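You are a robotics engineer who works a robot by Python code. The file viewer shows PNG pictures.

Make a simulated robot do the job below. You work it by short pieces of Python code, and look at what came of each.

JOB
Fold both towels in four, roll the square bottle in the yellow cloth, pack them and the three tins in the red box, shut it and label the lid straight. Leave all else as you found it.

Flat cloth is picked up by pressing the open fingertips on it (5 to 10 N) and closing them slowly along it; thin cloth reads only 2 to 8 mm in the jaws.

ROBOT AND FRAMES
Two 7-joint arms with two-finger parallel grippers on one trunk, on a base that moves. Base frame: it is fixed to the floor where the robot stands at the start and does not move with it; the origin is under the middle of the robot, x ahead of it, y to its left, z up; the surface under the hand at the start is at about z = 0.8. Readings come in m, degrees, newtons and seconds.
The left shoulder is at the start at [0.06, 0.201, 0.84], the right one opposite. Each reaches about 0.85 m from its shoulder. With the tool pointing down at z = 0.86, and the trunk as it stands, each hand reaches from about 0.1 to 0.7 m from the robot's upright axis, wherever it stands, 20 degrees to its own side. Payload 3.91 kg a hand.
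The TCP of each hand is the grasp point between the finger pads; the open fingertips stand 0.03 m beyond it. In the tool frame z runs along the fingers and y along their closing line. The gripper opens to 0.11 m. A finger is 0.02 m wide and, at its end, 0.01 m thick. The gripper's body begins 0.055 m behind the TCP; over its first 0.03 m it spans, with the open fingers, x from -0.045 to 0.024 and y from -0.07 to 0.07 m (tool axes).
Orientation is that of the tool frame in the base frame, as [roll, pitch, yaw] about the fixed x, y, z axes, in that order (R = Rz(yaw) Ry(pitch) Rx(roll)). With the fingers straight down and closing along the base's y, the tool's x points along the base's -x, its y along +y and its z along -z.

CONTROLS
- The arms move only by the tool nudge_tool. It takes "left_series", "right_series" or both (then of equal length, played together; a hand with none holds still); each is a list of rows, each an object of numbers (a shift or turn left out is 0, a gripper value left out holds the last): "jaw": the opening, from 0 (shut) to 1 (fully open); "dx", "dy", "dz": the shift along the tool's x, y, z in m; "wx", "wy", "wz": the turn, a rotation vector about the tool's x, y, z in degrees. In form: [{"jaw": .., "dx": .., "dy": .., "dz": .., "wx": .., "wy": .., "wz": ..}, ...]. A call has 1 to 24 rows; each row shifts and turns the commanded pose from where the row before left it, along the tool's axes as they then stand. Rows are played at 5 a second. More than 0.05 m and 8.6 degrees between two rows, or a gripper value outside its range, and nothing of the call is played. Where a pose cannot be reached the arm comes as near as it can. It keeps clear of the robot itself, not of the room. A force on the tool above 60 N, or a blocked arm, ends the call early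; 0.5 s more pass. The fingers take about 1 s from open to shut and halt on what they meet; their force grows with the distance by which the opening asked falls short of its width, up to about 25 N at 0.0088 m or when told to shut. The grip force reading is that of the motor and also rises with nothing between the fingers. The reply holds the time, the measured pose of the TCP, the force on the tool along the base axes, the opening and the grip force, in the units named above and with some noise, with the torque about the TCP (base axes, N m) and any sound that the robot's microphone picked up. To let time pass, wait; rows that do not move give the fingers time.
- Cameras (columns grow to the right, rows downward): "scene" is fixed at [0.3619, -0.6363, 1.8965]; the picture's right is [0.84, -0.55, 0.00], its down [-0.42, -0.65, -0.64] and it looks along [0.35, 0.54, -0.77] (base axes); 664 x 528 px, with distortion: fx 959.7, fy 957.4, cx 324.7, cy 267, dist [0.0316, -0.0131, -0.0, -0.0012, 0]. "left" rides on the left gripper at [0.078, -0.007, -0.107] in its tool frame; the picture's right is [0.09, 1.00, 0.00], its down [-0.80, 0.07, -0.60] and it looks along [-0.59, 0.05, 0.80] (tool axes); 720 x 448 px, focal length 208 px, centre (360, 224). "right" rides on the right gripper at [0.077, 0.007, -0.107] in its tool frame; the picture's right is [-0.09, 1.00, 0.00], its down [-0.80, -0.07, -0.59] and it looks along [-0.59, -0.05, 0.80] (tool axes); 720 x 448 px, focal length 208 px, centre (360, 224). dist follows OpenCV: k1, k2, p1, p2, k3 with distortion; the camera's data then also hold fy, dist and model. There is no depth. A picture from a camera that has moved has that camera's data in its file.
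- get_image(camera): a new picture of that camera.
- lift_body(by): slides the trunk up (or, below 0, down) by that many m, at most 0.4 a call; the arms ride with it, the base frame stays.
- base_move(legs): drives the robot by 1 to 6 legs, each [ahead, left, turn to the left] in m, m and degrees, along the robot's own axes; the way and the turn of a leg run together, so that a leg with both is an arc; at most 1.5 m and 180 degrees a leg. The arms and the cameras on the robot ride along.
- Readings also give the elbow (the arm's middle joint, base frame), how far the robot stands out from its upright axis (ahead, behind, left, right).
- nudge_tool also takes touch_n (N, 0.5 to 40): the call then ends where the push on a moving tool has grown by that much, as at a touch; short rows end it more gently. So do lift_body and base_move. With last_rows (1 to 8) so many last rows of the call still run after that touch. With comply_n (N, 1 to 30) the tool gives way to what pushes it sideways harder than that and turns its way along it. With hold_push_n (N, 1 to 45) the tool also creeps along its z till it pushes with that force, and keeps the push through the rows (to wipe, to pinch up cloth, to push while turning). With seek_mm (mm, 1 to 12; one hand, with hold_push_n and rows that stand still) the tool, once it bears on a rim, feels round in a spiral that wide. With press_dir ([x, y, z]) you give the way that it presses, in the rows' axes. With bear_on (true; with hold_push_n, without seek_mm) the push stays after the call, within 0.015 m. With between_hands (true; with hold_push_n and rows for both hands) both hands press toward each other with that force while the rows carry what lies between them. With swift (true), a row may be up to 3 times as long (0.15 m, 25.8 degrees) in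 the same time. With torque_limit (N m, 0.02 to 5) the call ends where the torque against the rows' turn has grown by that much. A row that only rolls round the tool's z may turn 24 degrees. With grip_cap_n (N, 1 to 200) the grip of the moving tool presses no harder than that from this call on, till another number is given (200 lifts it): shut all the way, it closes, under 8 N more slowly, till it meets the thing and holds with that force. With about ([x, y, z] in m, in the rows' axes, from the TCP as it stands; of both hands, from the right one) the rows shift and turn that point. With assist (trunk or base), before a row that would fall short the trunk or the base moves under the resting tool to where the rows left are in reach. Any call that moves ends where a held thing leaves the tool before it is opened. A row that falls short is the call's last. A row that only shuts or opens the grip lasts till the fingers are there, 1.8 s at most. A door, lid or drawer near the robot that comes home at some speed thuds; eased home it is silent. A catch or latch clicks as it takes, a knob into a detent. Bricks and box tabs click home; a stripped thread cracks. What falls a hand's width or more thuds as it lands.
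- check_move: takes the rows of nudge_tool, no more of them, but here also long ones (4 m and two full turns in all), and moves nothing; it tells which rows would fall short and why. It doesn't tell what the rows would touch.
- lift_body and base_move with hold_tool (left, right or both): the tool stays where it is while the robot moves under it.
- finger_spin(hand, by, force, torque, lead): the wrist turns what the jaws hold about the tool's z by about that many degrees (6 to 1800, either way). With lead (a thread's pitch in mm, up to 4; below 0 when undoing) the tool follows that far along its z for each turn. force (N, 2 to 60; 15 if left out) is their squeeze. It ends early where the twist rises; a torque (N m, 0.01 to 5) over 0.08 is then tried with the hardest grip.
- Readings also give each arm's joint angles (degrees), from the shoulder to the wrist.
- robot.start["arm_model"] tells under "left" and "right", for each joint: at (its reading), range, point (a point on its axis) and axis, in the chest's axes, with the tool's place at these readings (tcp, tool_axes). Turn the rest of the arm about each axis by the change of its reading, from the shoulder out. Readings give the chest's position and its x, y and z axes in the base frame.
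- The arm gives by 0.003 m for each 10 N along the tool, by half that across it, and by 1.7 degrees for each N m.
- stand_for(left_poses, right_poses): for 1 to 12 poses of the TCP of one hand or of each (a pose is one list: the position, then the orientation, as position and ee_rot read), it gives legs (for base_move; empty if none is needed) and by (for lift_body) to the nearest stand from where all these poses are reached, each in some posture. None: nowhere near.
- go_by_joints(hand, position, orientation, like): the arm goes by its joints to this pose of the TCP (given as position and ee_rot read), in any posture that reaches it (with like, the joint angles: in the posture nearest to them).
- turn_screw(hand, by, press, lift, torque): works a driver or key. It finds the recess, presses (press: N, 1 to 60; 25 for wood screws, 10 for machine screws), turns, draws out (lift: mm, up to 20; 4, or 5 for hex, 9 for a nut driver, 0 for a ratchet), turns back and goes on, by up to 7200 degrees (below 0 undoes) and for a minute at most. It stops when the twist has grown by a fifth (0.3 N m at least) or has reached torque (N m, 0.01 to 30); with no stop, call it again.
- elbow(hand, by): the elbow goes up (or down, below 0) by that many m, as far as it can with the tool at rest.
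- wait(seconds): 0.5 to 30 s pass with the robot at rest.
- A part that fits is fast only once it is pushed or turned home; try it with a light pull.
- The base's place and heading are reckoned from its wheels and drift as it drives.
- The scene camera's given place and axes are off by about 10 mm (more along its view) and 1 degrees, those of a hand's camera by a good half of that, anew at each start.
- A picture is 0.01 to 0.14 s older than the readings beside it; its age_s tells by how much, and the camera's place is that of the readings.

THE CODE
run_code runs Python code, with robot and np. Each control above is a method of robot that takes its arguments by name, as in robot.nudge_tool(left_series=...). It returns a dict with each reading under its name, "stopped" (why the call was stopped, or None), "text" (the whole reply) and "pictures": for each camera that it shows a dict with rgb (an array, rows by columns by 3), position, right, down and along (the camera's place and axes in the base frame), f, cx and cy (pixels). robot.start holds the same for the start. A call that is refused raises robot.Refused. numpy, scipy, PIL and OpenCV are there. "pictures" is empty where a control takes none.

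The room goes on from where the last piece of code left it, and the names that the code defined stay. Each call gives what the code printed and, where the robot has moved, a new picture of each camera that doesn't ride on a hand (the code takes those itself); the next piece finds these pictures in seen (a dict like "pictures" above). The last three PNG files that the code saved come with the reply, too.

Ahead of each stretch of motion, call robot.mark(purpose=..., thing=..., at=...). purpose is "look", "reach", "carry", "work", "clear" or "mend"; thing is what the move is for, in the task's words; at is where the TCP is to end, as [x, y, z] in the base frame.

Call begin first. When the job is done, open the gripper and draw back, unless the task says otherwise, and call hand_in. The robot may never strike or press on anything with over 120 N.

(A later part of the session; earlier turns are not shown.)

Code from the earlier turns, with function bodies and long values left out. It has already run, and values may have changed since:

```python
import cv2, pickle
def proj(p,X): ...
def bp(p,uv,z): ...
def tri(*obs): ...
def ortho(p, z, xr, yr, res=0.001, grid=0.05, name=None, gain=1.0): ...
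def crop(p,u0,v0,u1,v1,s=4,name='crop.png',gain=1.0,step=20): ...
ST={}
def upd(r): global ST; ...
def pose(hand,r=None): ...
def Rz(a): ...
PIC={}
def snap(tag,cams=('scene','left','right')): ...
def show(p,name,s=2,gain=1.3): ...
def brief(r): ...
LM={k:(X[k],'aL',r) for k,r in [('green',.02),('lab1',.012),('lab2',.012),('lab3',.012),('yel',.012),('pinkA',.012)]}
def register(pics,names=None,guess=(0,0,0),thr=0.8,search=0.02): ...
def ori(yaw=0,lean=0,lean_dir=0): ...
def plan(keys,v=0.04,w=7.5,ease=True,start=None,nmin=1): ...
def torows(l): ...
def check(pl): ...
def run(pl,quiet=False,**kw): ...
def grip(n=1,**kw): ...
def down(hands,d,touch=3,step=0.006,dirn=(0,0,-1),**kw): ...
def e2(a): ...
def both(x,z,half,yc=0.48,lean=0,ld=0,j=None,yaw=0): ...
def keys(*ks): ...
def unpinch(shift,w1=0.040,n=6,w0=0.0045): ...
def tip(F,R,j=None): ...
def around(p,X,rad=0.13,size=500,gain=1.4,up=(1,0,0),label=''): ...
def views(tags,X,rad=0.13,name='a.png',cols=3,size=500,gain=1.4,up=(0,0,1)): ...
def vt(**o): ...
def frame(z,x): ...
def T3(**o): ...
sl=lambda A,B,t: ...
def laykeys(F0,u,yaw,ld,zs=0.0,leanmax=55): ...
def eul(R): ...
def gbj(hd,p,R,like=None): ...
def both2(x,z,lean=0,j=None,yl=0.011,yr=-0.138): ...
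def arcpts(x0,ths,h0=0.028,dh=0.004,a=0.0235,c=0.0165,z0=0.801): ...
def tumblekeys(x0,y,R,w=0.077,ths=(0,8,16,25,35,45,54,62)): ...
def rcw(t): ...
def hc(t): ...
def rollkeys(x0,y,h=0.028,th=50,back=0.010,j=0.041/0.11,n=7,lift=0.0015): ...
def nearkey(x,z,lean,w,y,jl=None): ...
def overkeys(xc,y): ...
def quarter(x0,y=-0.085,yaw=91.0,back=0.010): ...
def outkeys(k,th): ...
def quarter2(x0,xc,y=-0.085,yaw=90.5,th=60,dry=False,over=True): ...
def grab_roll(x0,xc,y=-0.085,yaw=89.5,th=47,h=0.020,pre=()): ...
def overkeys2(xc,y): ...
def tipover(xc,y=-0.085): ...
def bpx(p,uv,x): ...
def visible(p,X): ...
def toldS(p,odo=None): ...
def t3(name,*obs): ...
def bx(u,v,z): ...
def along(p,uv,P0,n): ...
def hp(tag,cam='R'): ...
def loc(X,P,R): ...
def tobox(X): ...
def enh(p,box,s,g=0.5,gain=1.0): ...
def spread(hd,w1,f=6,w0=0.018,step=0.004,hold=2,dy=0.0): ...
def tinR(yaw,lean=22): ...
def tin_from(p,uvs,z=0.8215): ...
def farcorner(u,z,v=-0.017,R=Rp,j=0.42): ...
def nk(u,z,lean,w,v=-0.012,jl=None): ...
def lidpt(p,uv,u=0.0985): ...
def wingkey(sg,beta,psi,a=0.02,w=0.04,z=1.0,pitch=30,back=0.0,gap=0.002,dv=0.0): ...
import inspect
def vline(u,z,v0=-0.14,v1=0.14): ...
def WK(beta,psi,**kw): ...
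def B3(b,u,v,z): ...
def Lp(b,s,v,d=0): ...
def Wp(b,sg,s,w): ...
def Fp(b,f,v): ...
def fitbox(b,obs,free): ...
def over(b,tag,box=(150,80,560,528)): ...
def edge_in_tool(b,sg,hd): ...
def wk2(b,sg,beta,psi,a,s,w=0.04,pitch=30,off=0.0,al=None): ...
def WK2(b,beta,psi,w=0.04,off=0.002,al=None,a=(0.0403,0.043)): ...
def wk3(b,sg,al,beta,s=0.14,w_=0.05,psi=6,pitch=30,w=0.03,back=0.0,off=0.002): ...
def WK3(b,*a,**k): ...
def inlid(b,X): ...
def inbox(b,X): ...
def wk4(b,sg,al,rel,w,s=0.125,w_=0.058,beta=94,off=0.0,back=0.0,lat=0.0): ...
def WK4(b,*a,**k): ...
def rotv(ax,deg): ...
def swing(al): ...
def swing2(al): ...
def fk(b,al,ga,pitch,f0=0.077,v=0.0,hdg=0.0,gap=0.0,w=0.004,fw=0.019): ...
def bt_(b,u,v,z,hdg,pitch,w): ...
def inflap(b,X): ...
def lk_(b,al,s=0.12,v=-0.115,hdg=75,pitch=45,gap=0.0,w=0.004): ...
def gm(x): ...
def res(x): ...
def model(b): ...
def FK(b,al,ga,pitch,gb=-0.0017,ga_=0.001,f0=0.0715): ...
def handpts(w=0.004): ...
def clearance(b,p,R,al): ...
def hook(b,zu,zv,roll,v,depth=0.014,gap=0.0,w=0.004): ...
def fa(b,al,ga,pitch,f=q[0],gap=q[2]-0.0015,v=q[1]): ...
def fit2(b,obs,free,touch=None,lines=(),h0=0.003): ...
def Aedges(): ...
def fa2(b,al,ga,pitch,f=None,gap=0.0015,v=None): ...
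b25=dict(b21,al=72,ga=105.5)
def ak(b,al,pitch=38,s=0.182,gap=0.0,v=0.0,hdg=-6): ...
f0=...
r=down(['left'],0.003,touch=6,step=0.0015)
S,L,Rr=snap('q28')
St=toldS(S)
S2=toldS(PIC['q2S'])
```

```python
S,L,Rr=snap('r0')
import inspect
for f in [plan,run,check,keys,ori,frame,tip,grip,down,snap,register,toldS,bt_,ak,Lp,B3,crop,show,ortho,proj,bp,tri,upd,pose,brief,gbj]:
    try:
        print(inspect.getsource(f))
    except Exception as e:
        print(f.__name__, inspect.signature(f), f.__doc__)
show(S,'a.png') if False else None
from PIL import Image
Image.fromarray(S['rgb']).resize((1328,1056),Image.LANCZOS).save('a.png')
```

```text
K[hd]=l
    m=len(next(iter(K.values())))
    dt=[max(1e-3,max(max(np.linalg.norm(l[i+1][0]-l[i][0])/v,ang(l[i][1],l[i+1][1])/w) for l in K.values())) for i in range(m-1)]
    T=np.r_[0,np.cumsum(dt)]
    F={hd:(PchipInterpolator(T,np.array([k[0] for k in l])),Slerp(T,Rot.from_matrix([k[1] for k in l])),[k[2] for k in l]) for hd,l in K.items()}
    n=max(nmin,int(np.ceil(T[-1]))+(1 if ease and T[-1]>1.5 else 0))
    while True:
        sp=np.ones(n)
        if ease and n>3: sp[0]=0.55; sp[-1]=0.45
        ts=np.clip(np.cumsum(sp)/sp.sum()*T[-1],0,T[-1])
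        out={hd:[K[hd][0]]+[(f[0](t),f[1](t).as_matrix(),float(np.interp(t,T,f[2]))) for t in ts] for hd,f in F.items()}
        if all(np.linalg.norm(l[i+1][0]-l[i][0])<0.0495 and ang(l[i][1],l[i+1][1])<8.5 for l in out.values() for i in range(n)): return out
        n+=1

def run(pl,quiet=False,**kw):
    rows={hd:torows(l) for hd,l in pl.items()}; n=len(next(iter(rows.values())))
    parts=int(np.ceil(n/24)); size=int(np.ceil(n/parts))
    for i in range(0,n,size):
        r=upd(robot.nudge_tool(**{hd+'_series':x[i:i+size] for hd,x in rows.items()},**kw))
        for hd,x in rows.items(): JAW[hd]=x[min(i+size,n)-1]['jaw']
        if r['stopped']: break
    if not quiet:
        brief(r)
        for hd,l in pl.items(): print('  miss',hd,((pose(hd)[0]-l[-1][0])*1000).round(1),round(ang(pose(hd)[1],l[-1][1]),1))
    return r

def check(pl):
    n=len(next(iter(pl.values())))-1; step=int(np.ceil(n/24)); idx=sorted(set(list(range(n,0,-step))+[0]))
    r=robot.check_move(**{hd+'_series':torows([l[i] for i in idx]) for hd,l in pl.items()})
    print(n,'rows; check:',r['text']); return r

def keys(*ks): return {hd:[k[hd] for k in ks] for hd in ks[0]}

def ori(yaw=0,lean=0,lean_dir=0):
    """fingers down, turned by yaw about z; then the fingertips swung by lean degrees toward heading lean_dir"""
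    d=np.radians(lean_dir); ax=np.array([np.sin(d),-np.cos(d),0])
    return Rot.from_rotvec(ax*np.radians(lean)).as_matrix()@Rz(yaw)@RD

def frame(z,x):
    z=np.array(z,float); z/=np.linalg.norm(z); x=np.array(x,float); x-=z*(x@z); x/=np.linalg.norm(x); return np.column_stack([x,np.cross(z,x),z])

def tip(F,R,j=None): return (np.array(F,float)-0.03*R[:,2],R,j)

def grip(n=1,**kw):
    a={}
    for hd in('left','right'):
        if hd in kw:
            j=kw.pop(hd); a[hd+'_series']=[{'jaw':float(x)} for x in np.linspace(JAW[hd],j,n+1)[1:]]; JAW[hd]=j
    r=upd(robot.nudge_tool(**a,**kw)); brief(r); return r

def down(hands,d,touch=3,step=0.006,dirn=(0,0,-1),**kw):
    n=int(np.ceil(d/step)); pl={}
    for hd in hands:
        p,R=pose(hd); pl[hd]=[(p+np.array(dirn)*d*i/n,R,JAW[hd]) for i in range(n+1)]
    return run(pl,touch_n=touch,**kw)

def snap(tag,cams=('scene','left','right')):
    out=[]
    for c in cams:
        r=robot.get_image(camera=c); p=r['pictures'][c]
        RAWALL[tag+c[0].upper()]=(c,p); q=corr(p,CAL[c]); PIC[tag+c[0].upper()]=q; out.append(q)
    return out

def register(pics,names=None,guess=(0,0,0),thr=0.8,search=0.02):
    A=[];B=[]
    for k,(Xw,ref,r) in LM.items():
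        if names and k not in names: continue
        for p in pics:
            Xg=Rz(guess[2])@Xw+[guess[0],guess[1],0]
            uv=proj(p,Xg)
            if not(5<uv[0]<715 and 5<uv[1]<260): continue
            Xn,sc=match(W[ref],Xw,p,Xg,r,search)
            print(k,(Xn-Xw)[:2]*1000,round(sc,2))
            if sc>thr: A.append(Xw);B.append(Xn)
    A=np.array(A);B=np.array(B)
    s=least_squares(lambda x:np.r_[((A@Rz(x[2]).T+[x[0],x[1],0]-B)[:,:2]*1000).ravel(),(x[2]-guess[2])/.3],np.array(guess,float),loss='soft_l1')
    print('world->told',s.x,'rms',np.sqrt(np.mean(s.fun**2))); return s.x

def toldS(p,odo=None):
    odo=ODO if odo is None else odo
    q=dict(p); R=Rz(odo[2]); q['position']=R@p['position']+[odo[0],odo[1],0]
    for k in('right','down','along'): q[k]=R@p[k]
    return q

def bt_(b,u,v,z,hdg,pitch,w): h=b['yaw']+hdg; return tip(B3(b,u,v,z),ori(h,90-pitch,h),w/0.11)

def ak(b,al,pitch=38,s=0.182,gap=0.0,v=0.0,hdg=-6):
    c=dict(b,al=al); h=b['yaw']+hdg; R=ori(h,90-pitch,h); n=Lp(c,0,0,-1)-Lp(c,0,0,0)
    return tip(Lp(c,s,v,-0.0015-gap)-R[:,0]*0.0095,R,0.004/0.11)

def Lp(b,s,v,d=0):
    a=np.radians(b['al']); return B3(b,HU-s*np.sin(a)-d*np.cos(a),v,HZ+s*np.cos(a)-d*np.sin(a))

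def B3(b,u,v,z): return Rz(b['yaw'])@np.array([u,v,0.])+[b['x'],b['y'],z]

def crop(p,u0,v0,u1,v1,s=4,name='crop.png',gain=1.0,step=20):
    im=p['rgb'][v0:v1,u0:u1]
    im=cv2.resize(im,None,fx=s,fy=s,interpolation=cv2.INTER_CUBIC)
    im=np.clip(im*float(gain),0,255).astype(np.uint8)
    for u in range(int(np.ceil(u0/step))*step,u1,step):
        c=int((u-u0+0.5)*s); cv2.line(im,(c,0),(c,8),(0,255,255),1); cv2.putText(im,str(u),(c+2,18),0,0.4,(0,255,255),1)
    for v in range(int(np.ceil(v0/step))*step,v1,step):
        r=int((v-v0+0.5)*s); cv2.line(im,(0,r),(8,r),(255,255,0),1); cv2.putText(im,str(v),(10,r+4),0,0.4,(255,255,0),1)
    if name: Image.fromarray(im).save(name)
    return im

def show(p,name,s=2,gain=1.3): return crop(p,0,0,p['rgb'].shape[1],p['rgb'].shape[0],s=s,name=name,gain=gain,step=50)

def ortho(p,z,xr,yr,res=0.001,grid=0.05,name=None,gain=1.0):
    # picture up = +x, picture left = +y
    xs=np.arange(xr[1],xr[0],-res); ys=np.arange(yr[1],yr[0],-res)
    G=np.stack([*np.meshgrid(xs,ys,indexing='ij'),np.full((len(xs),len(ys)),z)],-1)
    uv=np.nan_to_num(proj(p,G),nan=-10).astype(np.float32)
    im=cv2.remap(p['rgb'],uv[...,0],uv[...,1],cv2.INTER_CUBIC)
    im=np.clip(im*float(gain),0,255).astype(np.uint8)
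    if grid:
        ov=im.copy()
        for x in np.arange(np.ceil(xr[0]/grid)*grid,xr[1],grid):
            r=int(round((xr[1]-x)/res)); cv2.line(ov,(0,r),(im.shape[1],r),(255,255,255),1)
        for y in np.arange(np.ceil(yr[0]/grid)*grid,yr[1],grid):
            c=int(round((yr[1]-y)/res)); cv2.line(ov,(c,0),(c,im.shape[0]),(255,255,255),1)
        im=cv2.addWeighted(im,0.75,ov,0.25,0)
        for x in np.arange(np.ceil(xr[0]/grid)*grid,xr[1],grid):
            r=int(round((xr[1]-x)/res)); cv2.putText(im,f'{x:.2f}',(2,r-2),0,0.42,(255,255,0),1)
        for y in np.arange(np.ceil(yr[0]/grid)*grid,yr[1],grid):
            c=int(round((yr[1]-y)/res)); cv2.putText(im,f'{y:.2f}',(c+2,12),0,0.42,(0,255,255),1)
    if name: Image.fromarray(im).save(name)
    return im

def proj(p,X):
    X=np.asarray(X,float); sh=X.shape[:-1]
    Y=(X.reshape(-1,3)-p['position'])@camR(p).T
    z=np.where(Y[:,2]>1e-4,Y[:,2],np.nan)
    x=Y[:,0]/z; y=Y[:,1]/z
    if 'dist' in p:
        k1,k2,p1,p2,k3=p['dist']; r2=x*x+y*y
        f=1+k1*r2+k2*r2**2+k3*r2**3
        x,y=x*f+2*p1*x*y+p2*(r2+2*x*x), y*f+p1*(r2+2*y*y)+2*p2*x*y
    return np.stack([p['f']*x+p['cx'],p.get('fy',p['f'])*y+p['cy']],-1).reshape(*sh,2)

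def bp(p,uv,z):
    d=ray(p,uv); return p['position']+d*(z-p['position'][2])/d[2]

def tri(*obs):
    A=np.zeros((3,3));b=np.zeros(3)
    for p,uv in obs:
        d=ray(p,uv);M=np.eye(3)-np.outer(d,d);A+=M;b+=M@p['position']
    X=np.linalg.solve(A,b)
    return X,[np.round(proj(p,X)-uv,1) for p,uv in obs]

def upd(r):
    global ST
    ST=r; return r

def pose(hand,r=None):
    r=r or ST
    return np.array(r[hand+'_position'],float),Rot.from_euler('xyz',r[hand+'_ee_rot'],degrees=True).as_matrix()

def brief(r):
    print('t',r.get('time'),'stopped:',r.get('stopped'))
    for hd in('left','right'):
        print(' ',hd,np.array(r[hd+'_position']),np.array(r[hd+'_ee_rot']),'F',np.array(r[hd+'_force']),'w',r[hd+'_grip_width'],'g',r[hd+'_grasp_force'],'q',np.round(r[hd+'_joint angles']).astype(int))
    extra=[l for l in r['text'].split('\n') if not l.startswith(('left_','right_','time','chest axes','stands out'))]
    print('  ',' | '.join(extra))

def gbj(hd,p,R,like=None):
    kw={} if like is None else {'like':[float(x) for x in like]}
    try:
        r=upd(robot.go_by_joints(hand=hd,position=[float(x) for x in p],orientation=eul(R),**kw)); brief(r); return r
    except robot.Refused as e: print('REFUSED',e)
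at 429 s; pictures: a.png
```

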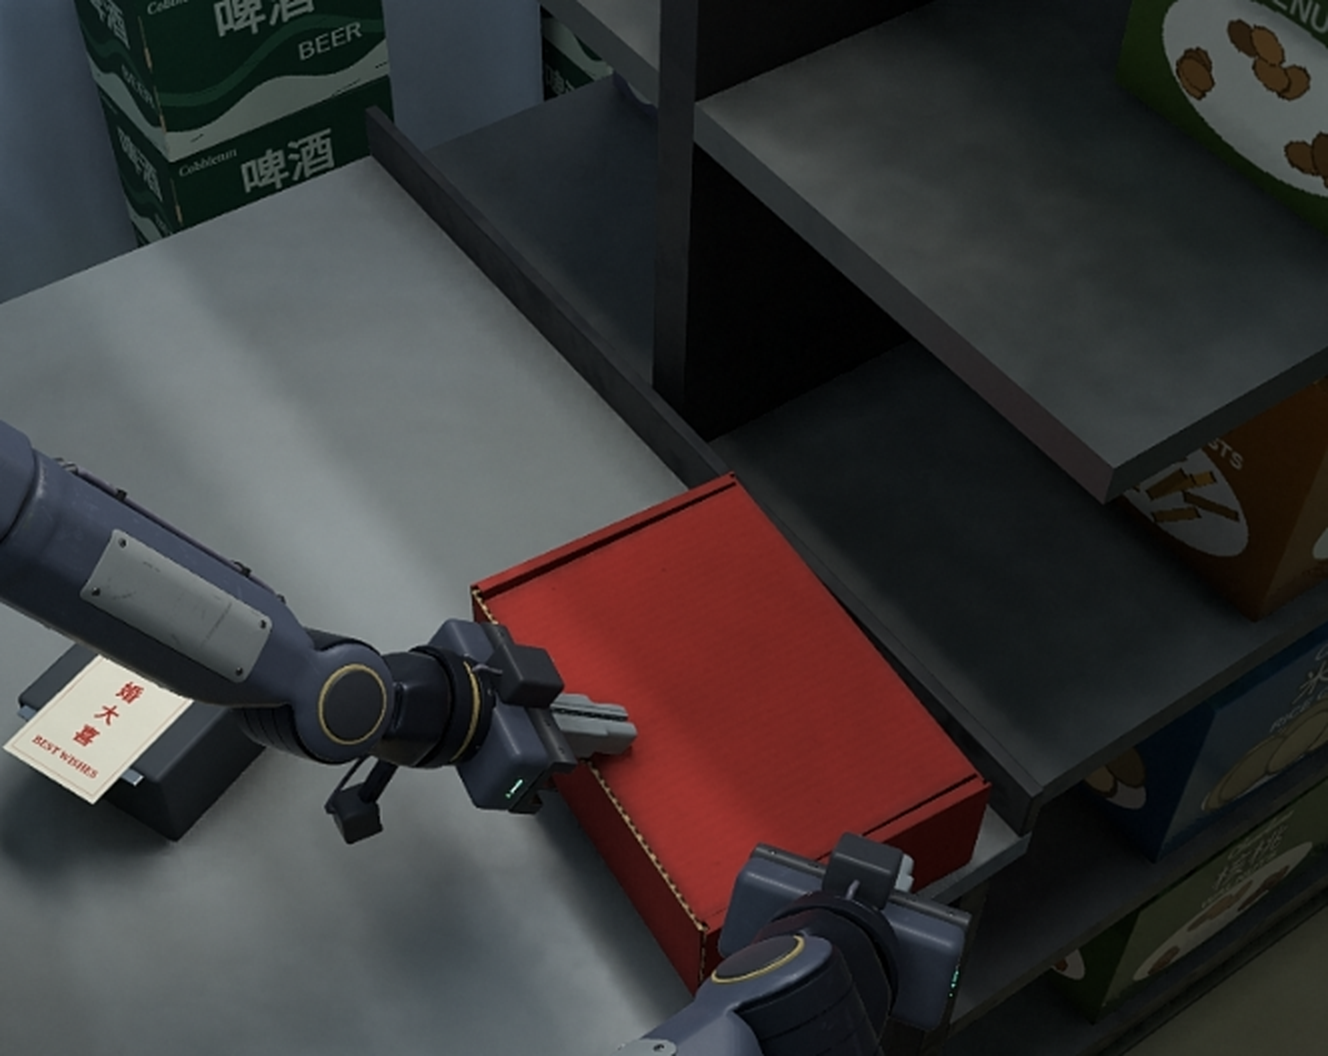

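```python
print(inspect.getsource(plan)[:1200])
print(ST['text'])
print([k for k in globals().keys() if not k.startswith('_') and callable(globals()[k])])
print(list(PIC.keys())[:60])
show(L,'a.png'); show(Rr,'b.png')
```

```text
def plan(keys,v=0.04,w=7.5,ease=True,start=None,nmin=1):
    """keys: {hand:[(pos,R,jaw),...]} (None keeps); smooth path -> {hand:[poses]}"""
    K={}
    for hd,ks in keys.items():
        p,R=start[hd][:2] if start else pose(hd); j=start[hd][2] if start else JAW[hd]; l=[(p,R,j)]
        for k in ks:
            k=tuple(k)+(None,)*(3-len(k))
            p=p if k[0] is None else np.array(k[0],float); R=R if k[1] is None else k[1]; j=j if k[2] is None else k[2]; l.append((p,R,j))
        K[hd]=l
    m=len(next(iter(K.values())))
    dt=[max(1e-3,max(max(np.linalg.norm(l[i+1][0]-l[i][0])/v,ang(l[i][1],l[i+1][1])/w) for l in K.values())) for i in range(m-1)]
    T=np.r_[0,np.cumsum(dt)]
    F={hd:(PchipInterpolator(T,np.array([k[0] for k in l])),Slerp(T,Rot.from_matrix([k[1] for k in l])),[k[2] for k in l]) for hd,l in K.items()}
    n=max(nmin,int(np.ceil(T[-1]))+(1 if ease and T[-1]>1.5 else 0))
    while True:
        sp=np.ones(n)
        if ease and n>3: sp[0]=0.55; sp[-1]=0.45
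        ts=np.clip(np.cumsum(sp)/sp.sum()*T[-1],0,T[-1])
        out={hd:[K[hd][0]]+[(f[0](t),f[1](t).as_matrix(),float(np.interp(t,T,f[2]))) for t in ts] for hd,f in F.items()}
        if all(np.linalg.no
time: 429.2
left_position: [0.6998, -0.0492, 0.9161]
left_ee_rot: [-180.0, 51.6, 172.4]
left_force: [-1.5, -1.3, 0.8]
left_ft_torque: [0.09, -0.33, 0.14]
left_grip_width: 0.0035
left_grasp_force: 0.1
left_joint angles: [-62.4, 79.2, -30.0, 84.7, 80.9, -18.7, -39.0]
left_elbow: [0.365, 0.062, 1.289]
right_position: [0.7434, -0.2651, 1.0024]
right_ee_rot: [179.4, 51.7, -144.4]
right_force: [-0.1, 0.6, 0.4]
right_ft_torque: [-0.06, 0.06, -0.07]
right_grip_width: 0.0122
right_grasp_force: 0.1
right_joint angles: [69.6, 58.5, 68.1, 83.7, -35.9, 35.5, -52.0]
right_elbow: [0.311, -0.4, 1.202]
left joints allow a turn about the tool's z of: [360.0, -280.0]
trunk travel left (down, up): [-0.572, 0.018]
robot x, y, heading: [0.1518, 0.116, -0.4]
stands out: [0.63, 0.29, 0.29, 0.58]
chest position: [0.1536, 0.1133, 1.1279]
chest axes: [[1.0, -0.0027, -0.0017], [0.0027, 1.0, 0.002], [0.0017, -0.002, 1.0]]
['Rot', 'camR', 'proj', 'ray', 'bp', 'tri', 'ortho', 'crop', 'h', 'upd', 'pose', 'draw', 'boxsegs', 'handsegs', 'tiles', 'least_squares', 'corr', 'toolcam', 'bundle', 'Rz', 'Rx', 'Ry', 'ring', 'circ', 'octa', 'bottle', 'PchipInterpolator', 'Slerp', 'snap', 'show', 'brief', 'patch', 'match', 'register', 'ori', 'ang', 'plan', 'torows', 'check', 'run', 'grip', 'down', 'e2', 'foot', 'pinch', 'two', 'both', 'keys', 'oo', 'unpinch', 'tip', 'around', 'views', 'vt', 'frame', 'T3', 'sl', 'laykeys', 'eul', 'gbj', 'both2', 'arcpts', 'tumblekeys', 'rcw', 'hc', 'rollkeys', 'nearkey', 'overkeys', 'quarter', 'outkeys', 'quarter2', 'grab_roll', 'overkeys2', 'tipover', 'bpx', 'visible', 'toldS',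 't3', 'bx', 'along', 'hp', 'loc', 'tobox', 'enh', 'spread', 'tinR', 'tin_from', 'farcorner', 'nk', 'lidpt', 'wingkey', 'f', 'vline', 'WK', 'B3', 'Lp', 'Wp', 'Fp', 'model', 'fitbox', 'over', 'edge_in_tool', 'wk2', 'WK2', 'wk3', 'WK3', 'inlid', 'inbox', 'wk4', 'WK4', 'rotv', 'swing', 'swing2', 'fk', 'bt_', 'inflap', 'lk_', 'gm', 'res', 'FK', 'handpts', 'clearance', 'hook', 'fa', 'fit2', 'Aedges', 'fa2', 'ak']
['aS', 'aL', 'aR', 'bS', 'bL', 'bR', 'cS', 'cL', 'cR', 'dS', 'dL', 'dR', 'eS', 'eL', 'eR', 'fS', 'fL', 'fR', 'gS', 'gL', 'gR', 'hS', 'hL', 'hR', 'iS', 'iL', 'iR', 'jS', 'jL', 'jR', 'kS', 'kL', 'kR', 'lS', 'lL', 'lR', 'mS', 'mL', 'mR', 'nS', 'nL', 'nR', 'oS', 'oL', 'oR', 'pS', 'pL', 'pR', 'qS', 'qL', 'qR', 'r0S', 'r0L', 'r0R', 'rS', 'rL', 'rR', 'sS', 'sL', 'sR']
at 429 s; pictures: a.png, b.png
```

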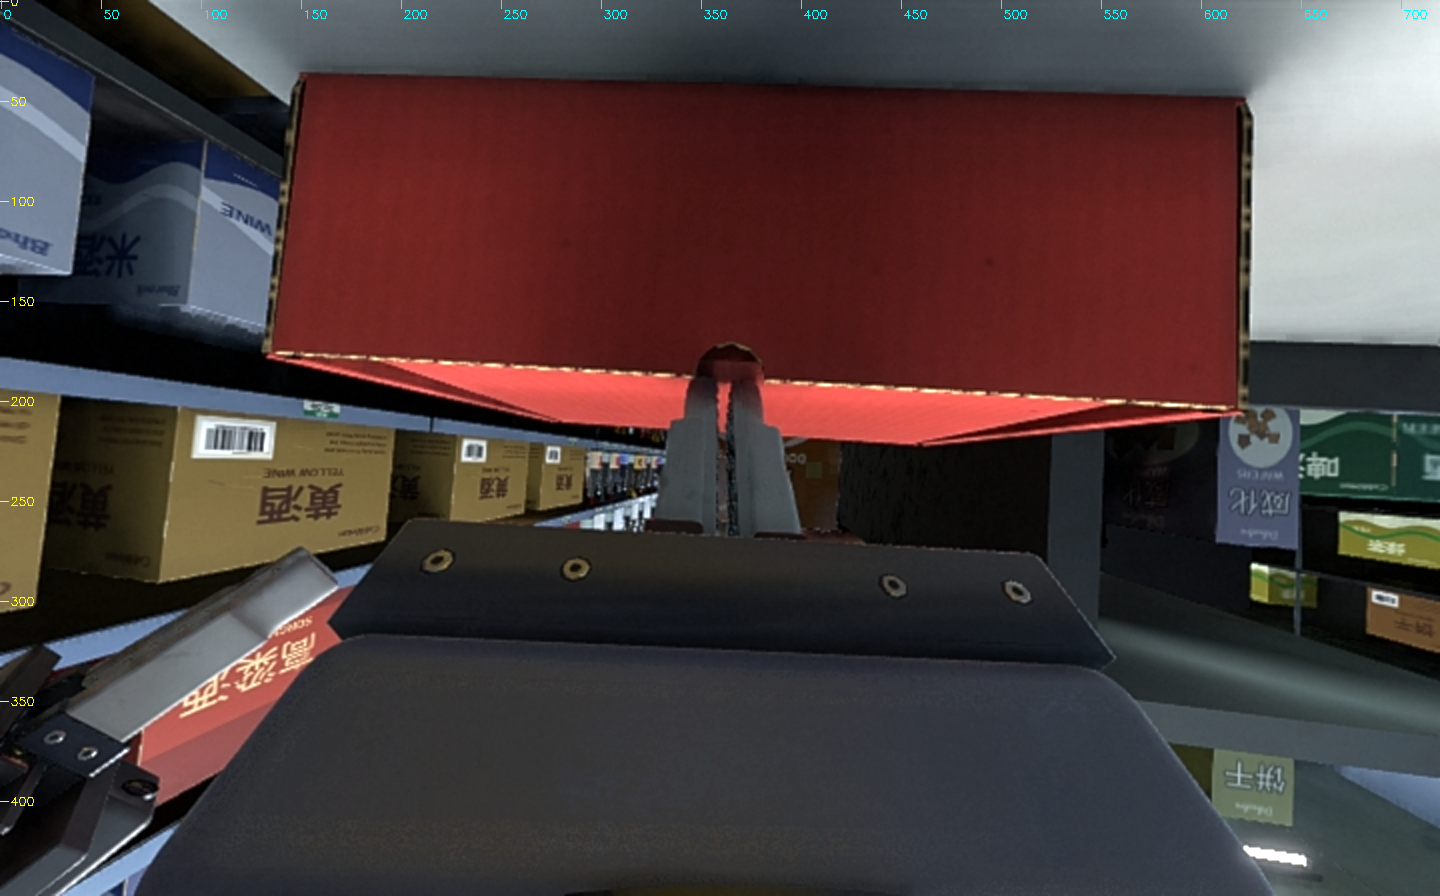

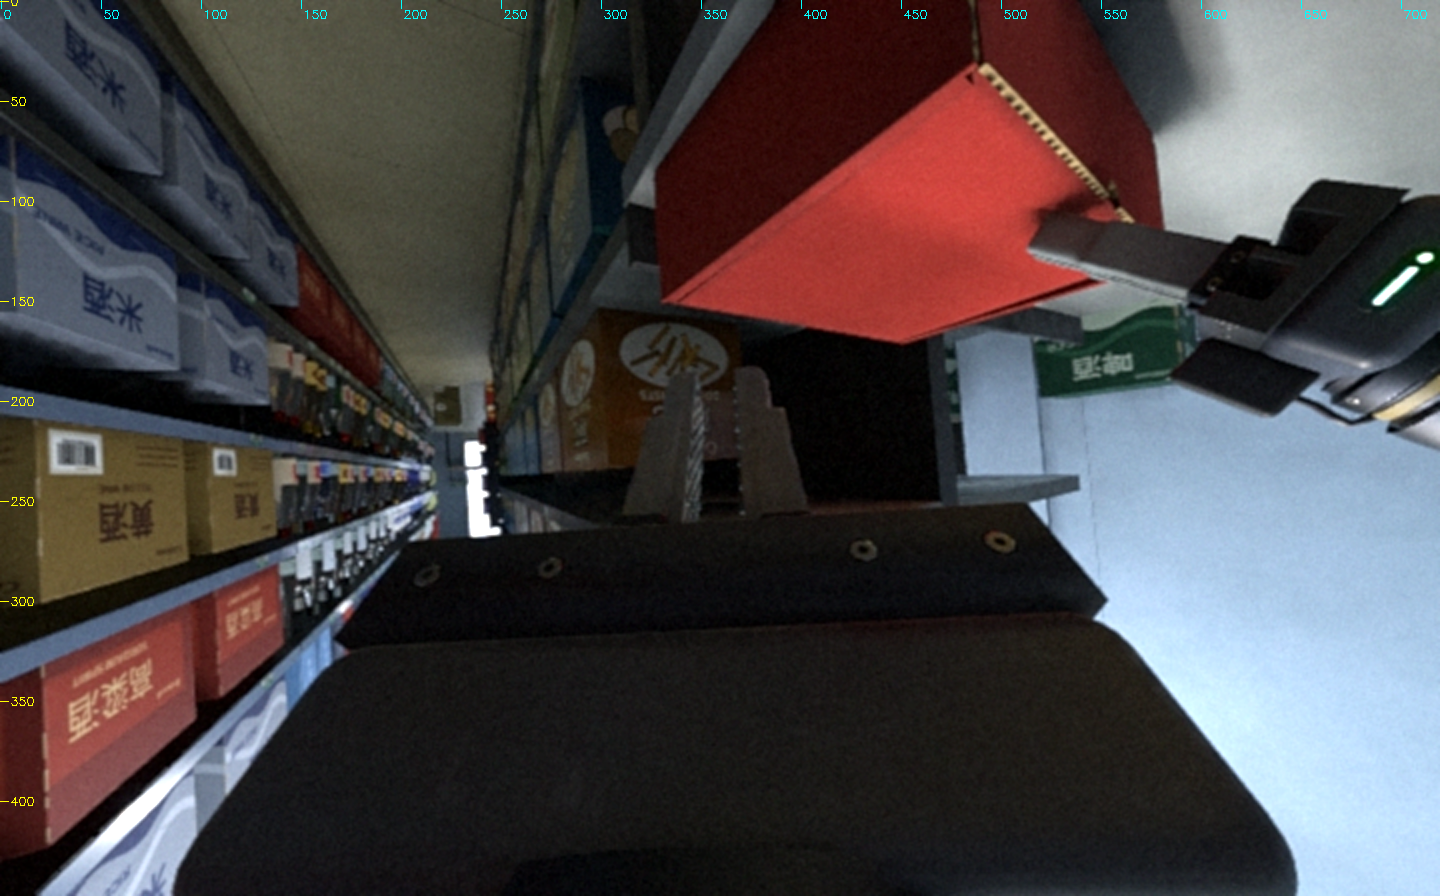

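```python
def lab_R(h,p,roll=-90): return ori(h,90-p,h)@Rz(roll)
NE=np.array([0.413-0.002,0.1255-0.003,0.873]); hd_=np.array([np.cos(np.radians(25)),np.sin(np.radians(25)),0])
Rg=lab_R(25,3); print(Rg)
Gp=NE+hd_*0.016-Rg[:,2]*0.03; Pre=Gp-hd_*0.04
print(Gp,Pre)
for back in (0.18,0.22,0.26):
    sh=np.array([back,0,0])
    pl=plan({'left':[(pose('left')[0]+[0,0.003,0.03],None,None),((0.73,0.27,1.03),ori(-45,45,-45),None),(None,None,None),(None,None,None)],
             'right':[(pose('right')[0]+[-0.01,0.01,0.005],None,None),(Pre+sh+[0,-0.03,0.11],Rg,0.25),(Pre+sh,None,None),(Gp+sh,None,None)]})
    print(back); check(pl)
```

```text
[[ 0.4226 -0.0474  0.9051]
 [-0.9063 -0.0221  0.422 ]
 [-0.     -0.9986 -0.0523]]
[0.3983 0.1166 0.8746] [0.3621 0.0997 0.8746]
0.18
18 rows; check: right hand would fall short: row 14, 15, 16 (row 14: the arm would meet the robot's body; short by 0.011 m and 3.0 degrees; another posture of the arm reaches the last pose; with assist the robot looks for a place from which the rows are in reach)
0.22
18 rows; check: every row is in reach
0.26
18 rows; check: every row is in reach
at 429 s; pictures: scene
```

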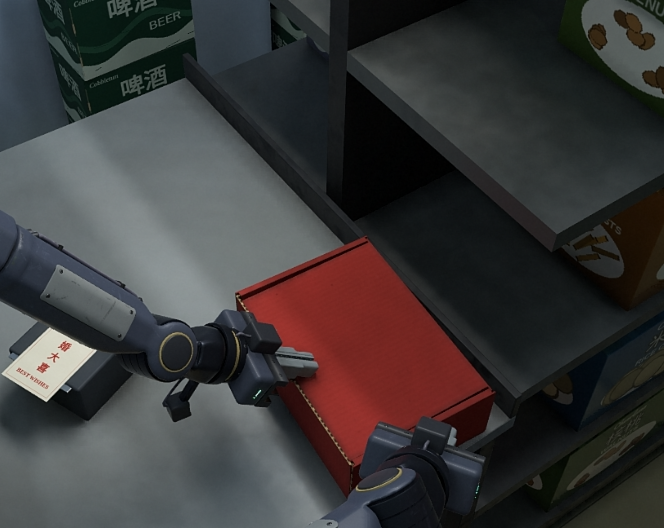

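```python
for uv in [(100,38),(150,105),(190,158)]:
    print(uv,bp(Rr,uv,0.0))
for uv in [(250,50),(247,120)]:
    print(uv,bp(Rr,uv,0.0))
crop(Rr,0,0,300,300,s=4,name='a.png',gain=1.8);
```

```text
(100, 38) [ 2.0859 -0.7879  0.    ]
(150, 105) [ 2.655  -0.7417  0.    ]
(190, 158) [ 3.7822 -0.6457  0.    ]
(250, 50) [ 1.8384 -0.1712  0.    ]
(247, 120) [ 2.603 -0.129  0.   ]
at 429 s; pictures: a.png
```

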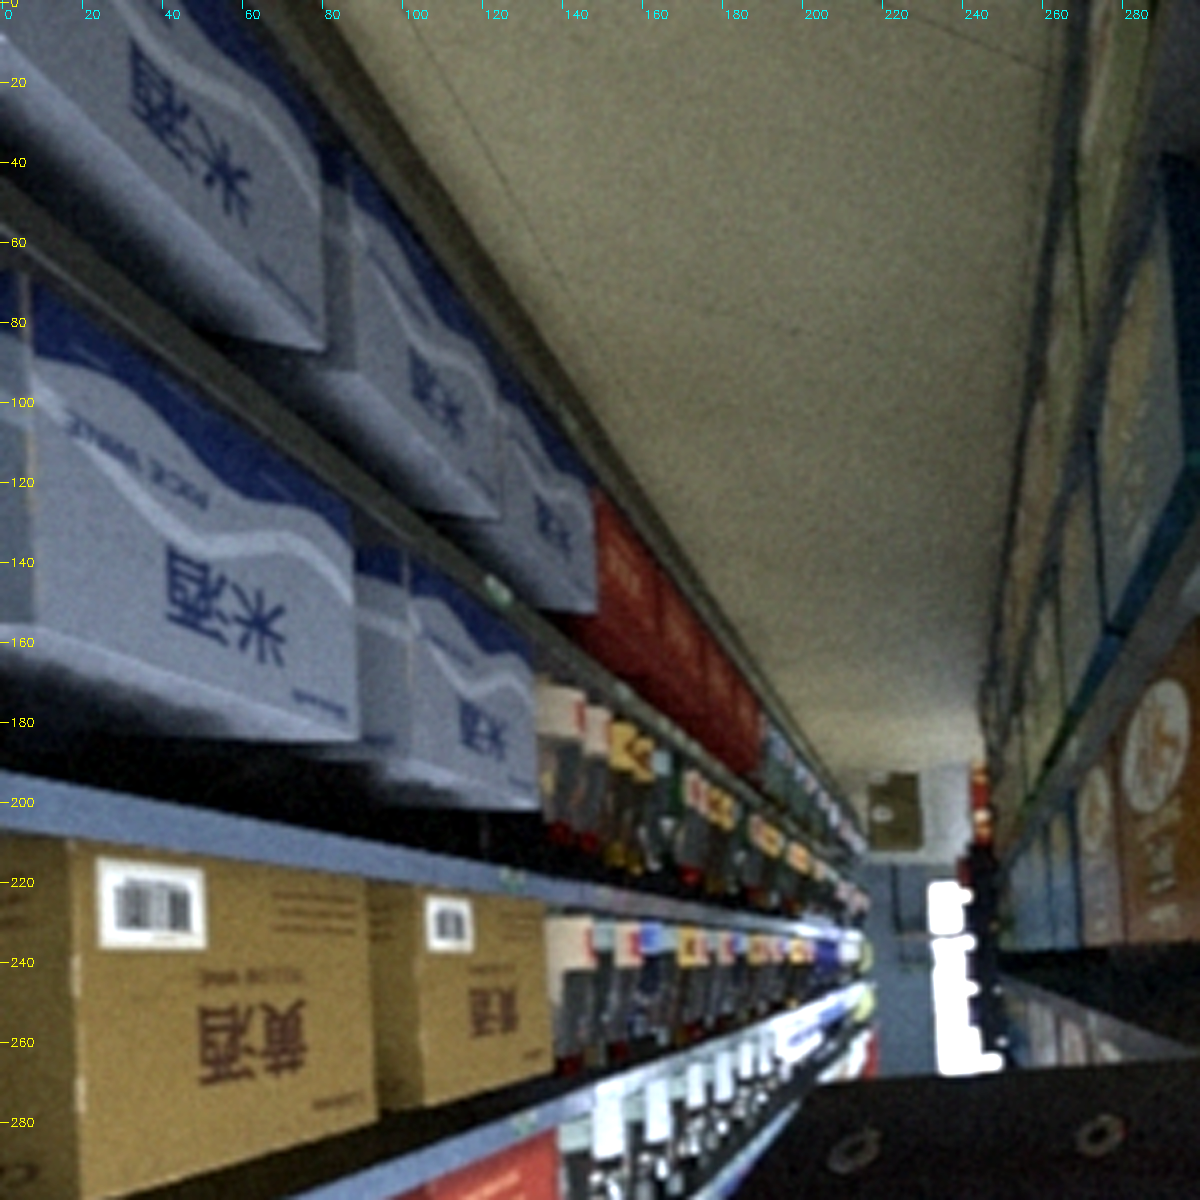

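```python
X=np.array([[-0.40,0.1,0.0],[-0.40,0.1,0.3],[-0.4,0.1,0.8],[-0.35,-0.2,0.0],[-0.35,0.35,0]])
c=[]
for k,p in PIC.items():
    if k.endswith('S'): continue
    uv=proj(p,X); ok=(uv[:,0]>0)&(uv[:,0]<720)&(uv[:,1]>0)&(uv[:,1]<260)
    if ok.any(): c.append((k,ok.astype(int).tolist(),np.round(p['along'],2).tolist(),np.round(p['position'],2).tolist()))
for x in c: print(x)
print(robot.start['text'])
```

```text
('eR', [1, 0, 0, 1, 0], [0.06, -0.01, -1.0], [0.48, -0.08, 0.97])
('fL', [1, 1, 0, 1, 1], [0.27, -0.53, -0.81], [0.37, 0.53, 0.96])
('fR', [1, 1, 0, 1, 1], [-0.38, 0.47, -0.8], [0.5, 0.27, 0.97])
('gL', [1, 1, 0, 1, 1], [0.28, -0.53, -0.8], [0.37, 0.53, 0.94])
('gR', [1, 1, 0, 1, 1], [-0.38, 0.47, -0.8], [0.5, 0.27, 0.94])
('hL', [1, 1, 0, 1, 1], [0.05, -0.6, -0.8], [0.36, 0.65, 1.2])
('hR', [0, 0, 0, 0, 1], [0.05, 0.6, -0.8], [0.35, 0.31, 1.2])
('iL', [1, 1, 0, 1, 1], [0.04, -0.59, -0.81], [0.51, 0.66, 1.01])
('iR', [0, 0, 0, 0, 1], [0.06, 0.6, -0.8], [0.51, 0.3, 1.02])
('jL', [1, 1, 0, 1, 1], [0.04, -0.59, -0.81], [0.41, 0.66, 0.95])
('jR', [0, 0, 0, 0, 1], [0.07, 0.6, -0.8], [0.4, 0.31, 0.95])
('kL', [1, 1, 0, 1, 1], [0.04, -0.59, -0.81], [0.42, 0.66, 0.94])
('kR', [0, 0, 0, 0, 1], [0.07, 0.6, -0.8], [0.41, 0.31, 0.94])
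('lL', [1, 1, 0, 1, 1], [0.04, -0.59, -0.8], [0.4, 0.66, 0.94])
('lR', [0, 0, 0, 0, 1], [0.07, 0.6, -0.79], [0.39, 0.31, 0.94])
('mR', [0, 0, 0, 0, 1], [0.05, 0.7, -0.71], [0.41, 0.2, 1.05])
('nR', [0, 0, 0, 0, 1], [0.05, 0.7, -0.71], [0.41, 0.2, 1.05])
('qL', [1, 1, 0, 1, 0], [0.06, -0.59, -0.8], [0.5, 0.15, 1.08])
('qR', [1, 1, 1, 1, 1], [-0.49, 0.6, -0.64], [0.49, -0.16, 0.94])
('vL', [1, 1, 0, 1, 1], [-0.12, 0.18, -0.98], [0.56, 0.48, 1.25])
('wL', [1, 1, 0, 1, 1], [-0.12, 0.18, -0.98], [0.56, 0.48, 1.25])
('x0L', [1, 1, 0, 1, 1], [-0.12, 0.18, -0.98], [0.56, 0.48, 1.25])
('xL', [1, 1, 0, 1, 1], [-0.12, 0.18, -0.98], [0.55, 0.52, 1.3])
('yL', [1, 1, 0, 1, 1], [-0.56, -0.43, -0.71], [0.61, 0.6, 1.27])
('zL', [1, 1, 0, 1, 1], [-0.59, -0.04, -0.81], [0.44, 0.6, 1.23])
('AL', [1, 0, 0, 1, 1], [-0.59, -0.1, -0.8], [0.58, 0.62, 1.05])
('BL', [0, 0, 0, 0, 1], [0.13, 0.42, -0.9], [0.31, 0.54, 0.96])
('CL', [1, 1, 0, 1, 1], [-0.08, -0.74, -0.67], [0.42, 0.79, 1.06])
('DL', [1, 1, 0, 1, 1], [-0.08, -0.74, -0.67], [0.42, 0.79, 1.07])
('EL', [1, 1, 0, 1, 1], [-0.08, -0.74, -0.67], [0.42, 0.79, 1.06])
('FL', [1, 1, 0, 1, 1], [-0.08, -0.74, -0.67], [0.42, 0.79, 1.07])
('GL', [1, 1, 0, 1, 1], [-0.08, -0.74, -0.67], [0.42, 0.79, 1.07])
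('HL', [1, 1, 0, 1, 1], [-0.08, -0.74, -0.67], [0.42, 0.79, 1.06])
('IL', [1, 1, 0, 1, 1], [-0.08, -0.74, -0.67], [0.42, 0.79, 1.06])
('JL', [1, 1, 0, 1, 1], [-0.08, -0.74, -0.67], [0.42, 0.79, 1.06])
('KL', [0, 0, 1, 0, 0], [0.14, -0.98, 0.11], [0.36, 0.73, 0.85])
('ML', [0, 0, 0, 1, 0], [0.13, -0.98, -0.14], [0.42, 0.64, 0.86])
('NL', [0, 0, 0, 1, 0], [0.13, -0.98, -0.15], [0.42, 0.64, 0.86])
('OL', [1, 1, 0, 1, 1], [0.05, -0.66, -0.75], [0.39, 0.61, 1.11])
('PL', [1, 1, 0, 1, 0], [0.05, -0.66, -0.75], [0.39, 0.26, 1.11])
('QL', [1, 1, 0, 1, 0], [0.06, -0.59, -0.81], [0.36, 0.09, 1.1])
('QR', [1, 1, 0, 1, 1], [0.04, 0.6, -0.8], [0.36, -0.21, 1.07])
('RL', [1, 1, 0, 1, 0], [0.06, -0.59, -0.8], [0.36, 0.09, 0.93])
('RR', [1, 1, 0, 1, 1], [0.05, 0.61, -0.79], [0.36, -0.21, 0.94])
('SL', [1, 1, 0, 1, 0], [0.06, -0.6, -0.8], [0.33, 0.09, 0.98])
('SR', [1, 1, 0, 1, 1], [0.04, 0.6, -0.8], [0.33, -0.21, 0.98])
('TL', [1, 1, 1, 1, 0], [-0.47, -0.59, -0.66], [0.54, 0.09, 0.97])
('TR', [1, 1, 1, 1, 1], [-0.47, 0.6, -0.64], [0.55, -0.21, 0.97])
('c0L', [1, 1, 1, 1, 0], [-0.47, -0.59, -0.66], [0.54, 0.09, 0.97])
('c0R', [1, 1, 1, 1, 1], [-0.47, 0.6, -0.64], [0.55, -0.21, 0.97])
('c1L', [1, 1, 1, 1, 0], [-0.52, -0.6, -0.61], [0.56, 0.09, 0.95])
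('c1R', [1, 1, 1, 1, 1], [-0.53, 0.6, -0.6], [0.57, -0.21, 0.95])
('c2L', [1, 1, 0, 1, 0], [0.06, -0.59, -0.8], [0.5, 0.15, 1.08])
('c2R', [1, 1, 0, 1, 1], [0.05, 0.6, -0.8], [0.44, -0.16, 1.01])
('c3L', [1, 1, 0, 1, 0], [0.06, -0.59, -0.8], [0.5, 0.15, 1.08])
('c3R', [1, 1, 0, 1, 1], [0.05, 0.6, -0.8], [0.5, -0.16, 0.99])
('c4L', [1, 1, 0, 1, 0], [0.06, -0.59, -0.8], [0.5, 0.15, 1.08])
('c4R', [1, 1, 0, 1, 1], [0.05, 0.6, -0.8], [0.43, -0.16, 0.96])
('c5L', [1, 1, 0, 1, 0], [0.06, -0.59, -0.8], [0.5, 0.15, 1.08])
('c5R', [1, 1, 1, 1, 1], [-0.57, 0.6, -0.56], [0.53, -0.16, 0.93])
('c6L', [1, 1, 0, 1, 0], [0.06, -0.59, -0.8], [0.5, 0.15, 1.08])
('c6R', [1, 1, 0, 1, 1], [0.05, 0.6, -0.8], [0.47, -0.16, 0.99])
('c7L', [1, 1, 0, 1, 0], [0.06, -0.59, -0.8], [0.5, 0.15, 1.08])
('c7R', [1, 1, 0, 1, 1], [0.05, 0.6, -0.8], [0.48, -0.16, 0.99])
('c8L', [1, 1, 0, 1, 0], [0.06, -0.59, -0.8], [0.5, 0.15, 1.08])
('c8R', [1, 0, 0, 0, 1], [0.31, 0.6, -0.74], [0.37, -0.16, 1.0])
('c9L', [1, 1, 0, 1, 0], [0.06, -0.59, -0.8], [0.5, 0.15, 1.08])
('c9R', [1, 1, 1, 1, 1], [-0.55, 0.6, -0.58], [0.51, -0.16, 0.93])
('c10L', [1, 1, 0, 1, 0], [0.06, -0.59, -0.8], [0.5, 0.15, 1.08])
('c10R', [1, 1, 0, 1, 1], [0.05, 0.6, -0.8], [0.45, -0.16, 0.99])
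('c11L', [1, 1, 0, 1, 0], [0.06, -0.59, -0.8], [0.5, 0.15, 1.08])
('c11R', [1, 1, 0, 1, 1], [0.05, 0.6, -0.8], [0.48, -0.16, 0.99])
('c12L', [1, 1, 0, 1, 0], [0.06, -0.59, -0.8], [0.5, 0.15, 1.08])
('c12R', [1, 1, 0, 1, 1], [0.05, 0.6, -0.8], [0.5, -0.16, 0.99])
('p0L', [1, 1, 0, 1, 0], [0.06, -0.59, -0.81], [0.65, 0.23, 1.19])
('p0R', [1, 1, 0, 0, 1], [0.05, 0.6, -0.8], [0.65, -0.09, 1.1])
('p1L', [1, 1, 0, 1, 1], [0.02, -0.6, -0.8], [0.42, 0.55, 1.06])
('p1R', [0, 0, 0, 0, 1], [0.05, 0.6, -0.8], [0.58, 0.25, 1.03])
('p2L', [1, 1, 0, 1, 1], [0.02, -0.6, -0.8], [0.42, 0.55, 1.06])
('p2R', [0, 0, 0, 0, 1], [0.11, 0.6, -0.79], [0.57, 0.26, 0.95])
('p3L', [1, 1, 0, 1, 1], [0.02, -0.6, -0.8], [0.42, 0.55, 1.06])
('p3R', [0, 0, 0, 0, 1], [0.17, 0.57, -0.8], [0.58, 0.23, 1.05])
('p4L', [1, 1, 0, 1, 1], [0.02, -0.6, -0.8], [0.42, 0.55, 1.06])
('p5L', [1, 1, 0, 1, 1], [0.02, -0.6, -0.8], [0.42, 0.55, 1.06])
('p6L', [1, 1, 0, 1, 1], [0.02, -0.6, -0.8], [0.42, 0.55, 1.06])
('p7L', [1, 1, 0, 1, 1], [0.02, -0.6, -0.8], [0.42, 0.55, 1.06])
('p8L', [1, 1, 0, 1, 1], [0.02, -0.6, -0.8], [0.42, 0.55, 1.06])
('p9L', [1, 1, 0, 1, 1], [0.02, -0.6, -0.8], [0.42, 0.55, 1.06])
('p10L', [1, 1, 0, 1, 1], [0.02, -0.6, -0.8], [0.42, 0.55, 1.06])
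('p11L', [1, 1, 0, 1, 1], [0.02, -0.6, -0.8], [0.42, 0.55, 1.06])
('p12L', [1, 1, 0, 1, 1], [0.02, -0.6, -0.8], [0.42, 0.55, 1.06])
('p13L', [1, 1, 0, 1, 1], [0.02, -0.6, -0.8], [0.42, 0.55, 1.06])
('p14L', [1, 1, 0, 1, 1], [0.01, -0.59, -0.81], [0.41, 0.55, 0.95])
('p14R', [1, 1, 0, 1, 1], [0.05, 0.6, -0.8], [0.49, -0.16, 1.03])
('p15L', [1, 1, 0, 1, 1], [0.1, -0.59, -0.8], [0.43, 0.54, 1.05])
('p15R', [1, 1, 0, 1, 1], [0.05, 0.6, -0.8], [0.49, -0.16, 1.03])
('p16R', [1, 1, 0, 1, 1], [0.05, 0.6, -0.8], [0.49, -0.16, 1.03])
('p17R', [1, 1, 0, 1, 1], [0.05, 0.6, -0.8], [0.49, -0.16, 1.03])
('p18R', [1, 1, 0, 1, 1], [0.05, 0.6, -0.8], [0.49, -0.16, 1.03])
('p19R', [1, 1, 0, 1, 1], [0.04, 0.6, -0.8], [0.48, -0.16, 0.95])
('p20R', [1, 0, 0, 1, 1], [0.03, 0.61, -0.79], [0.73, -0.13, 1.0])
('p21R', [1, 0, 0, 1, 1], [0.03, 0.6, -0.8], [0.73, -0.13, 0.97])
('p28R', [1, 1, 0, 1, 1], [-0.12, 0.6, -0.79], [0.73, -0.13, 0.97])
('p29R', [1, 1, 0, 1, 1], [-0.04, 0.6, -0.8], [0.74, -0.13, 0.98])
time: 0.0
left_position: [0.5317, 0.1539, 0.9789]
left_ee_rot: [180.0, -0.1, 180.0]
left_force: [0.0, 0.0, 0.0]
left_ft_torque: [0.0, 0.0, 0.0]
left_grip_width: 0.11
left_grasp_force: 0.1
left_joint angles: [-20.3, 33.4, -2.4, 51.9, -18.0, 100.6, 15.8]
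left_elbow: [0.235, 0.238, 1.127]
right_position: [0.4113, -0.1719, 0.9424]
right_ee_rot: [180.0, -0.1, 180.0]
right_force: [0.0, 0.0, 0.0]
right_ft_torque: [0.0, 0.0, 0.0]
right_grip_width: 0.11
right_grasp_force: 0.1
right_joint angles: [-17.1, 11.4, 4.6, 88.3, -19.5, 88.1, 23.6]
right_elbow: [0.124, -0.297, 1.158]
trunk travel left (down, up): [-0.284, 0.306]
robot x, y, heading: [0.0041, -0.0002, -0.3]
stands out: [0.58, 0.29, 0.31, 0.37]
chest position: [0.0016, -0.0001, 0.8401]
chest axes: [[1.0, 0.0, -0.0019], [0.0, 1.0, 0.0001], [0.0019, -0.0001, 1.0]]
at 429 s; pictures: none, as the robot has not moved
```

```python
def markpts(p,pts,name,s=2,gain=1.6):
    im=show(p,None,s,gain)
    for X in pts:
        uv=proj(p,np.array(X,float))
        if np.isfinite(uv).all(): cv2.circle(im,(int((uv[0]+.5)*s),int((uv[1]+.5)*s)),4,(255,0,255),-1)
    Image.fromarray(im).save(name)
pts=[[-0.37,y,0] for y in np.arange(-0.3,0.5,0.1)]+[[-0.6,y,0] for y in np.arange(-0.3,0.5,0.1)]
markpts(PIC['yL'],pts,'a.png'); markpts(PIC['c1R'],pts,'b.png')
```

```text
at 429 s; pictures: a.png, b.png
```

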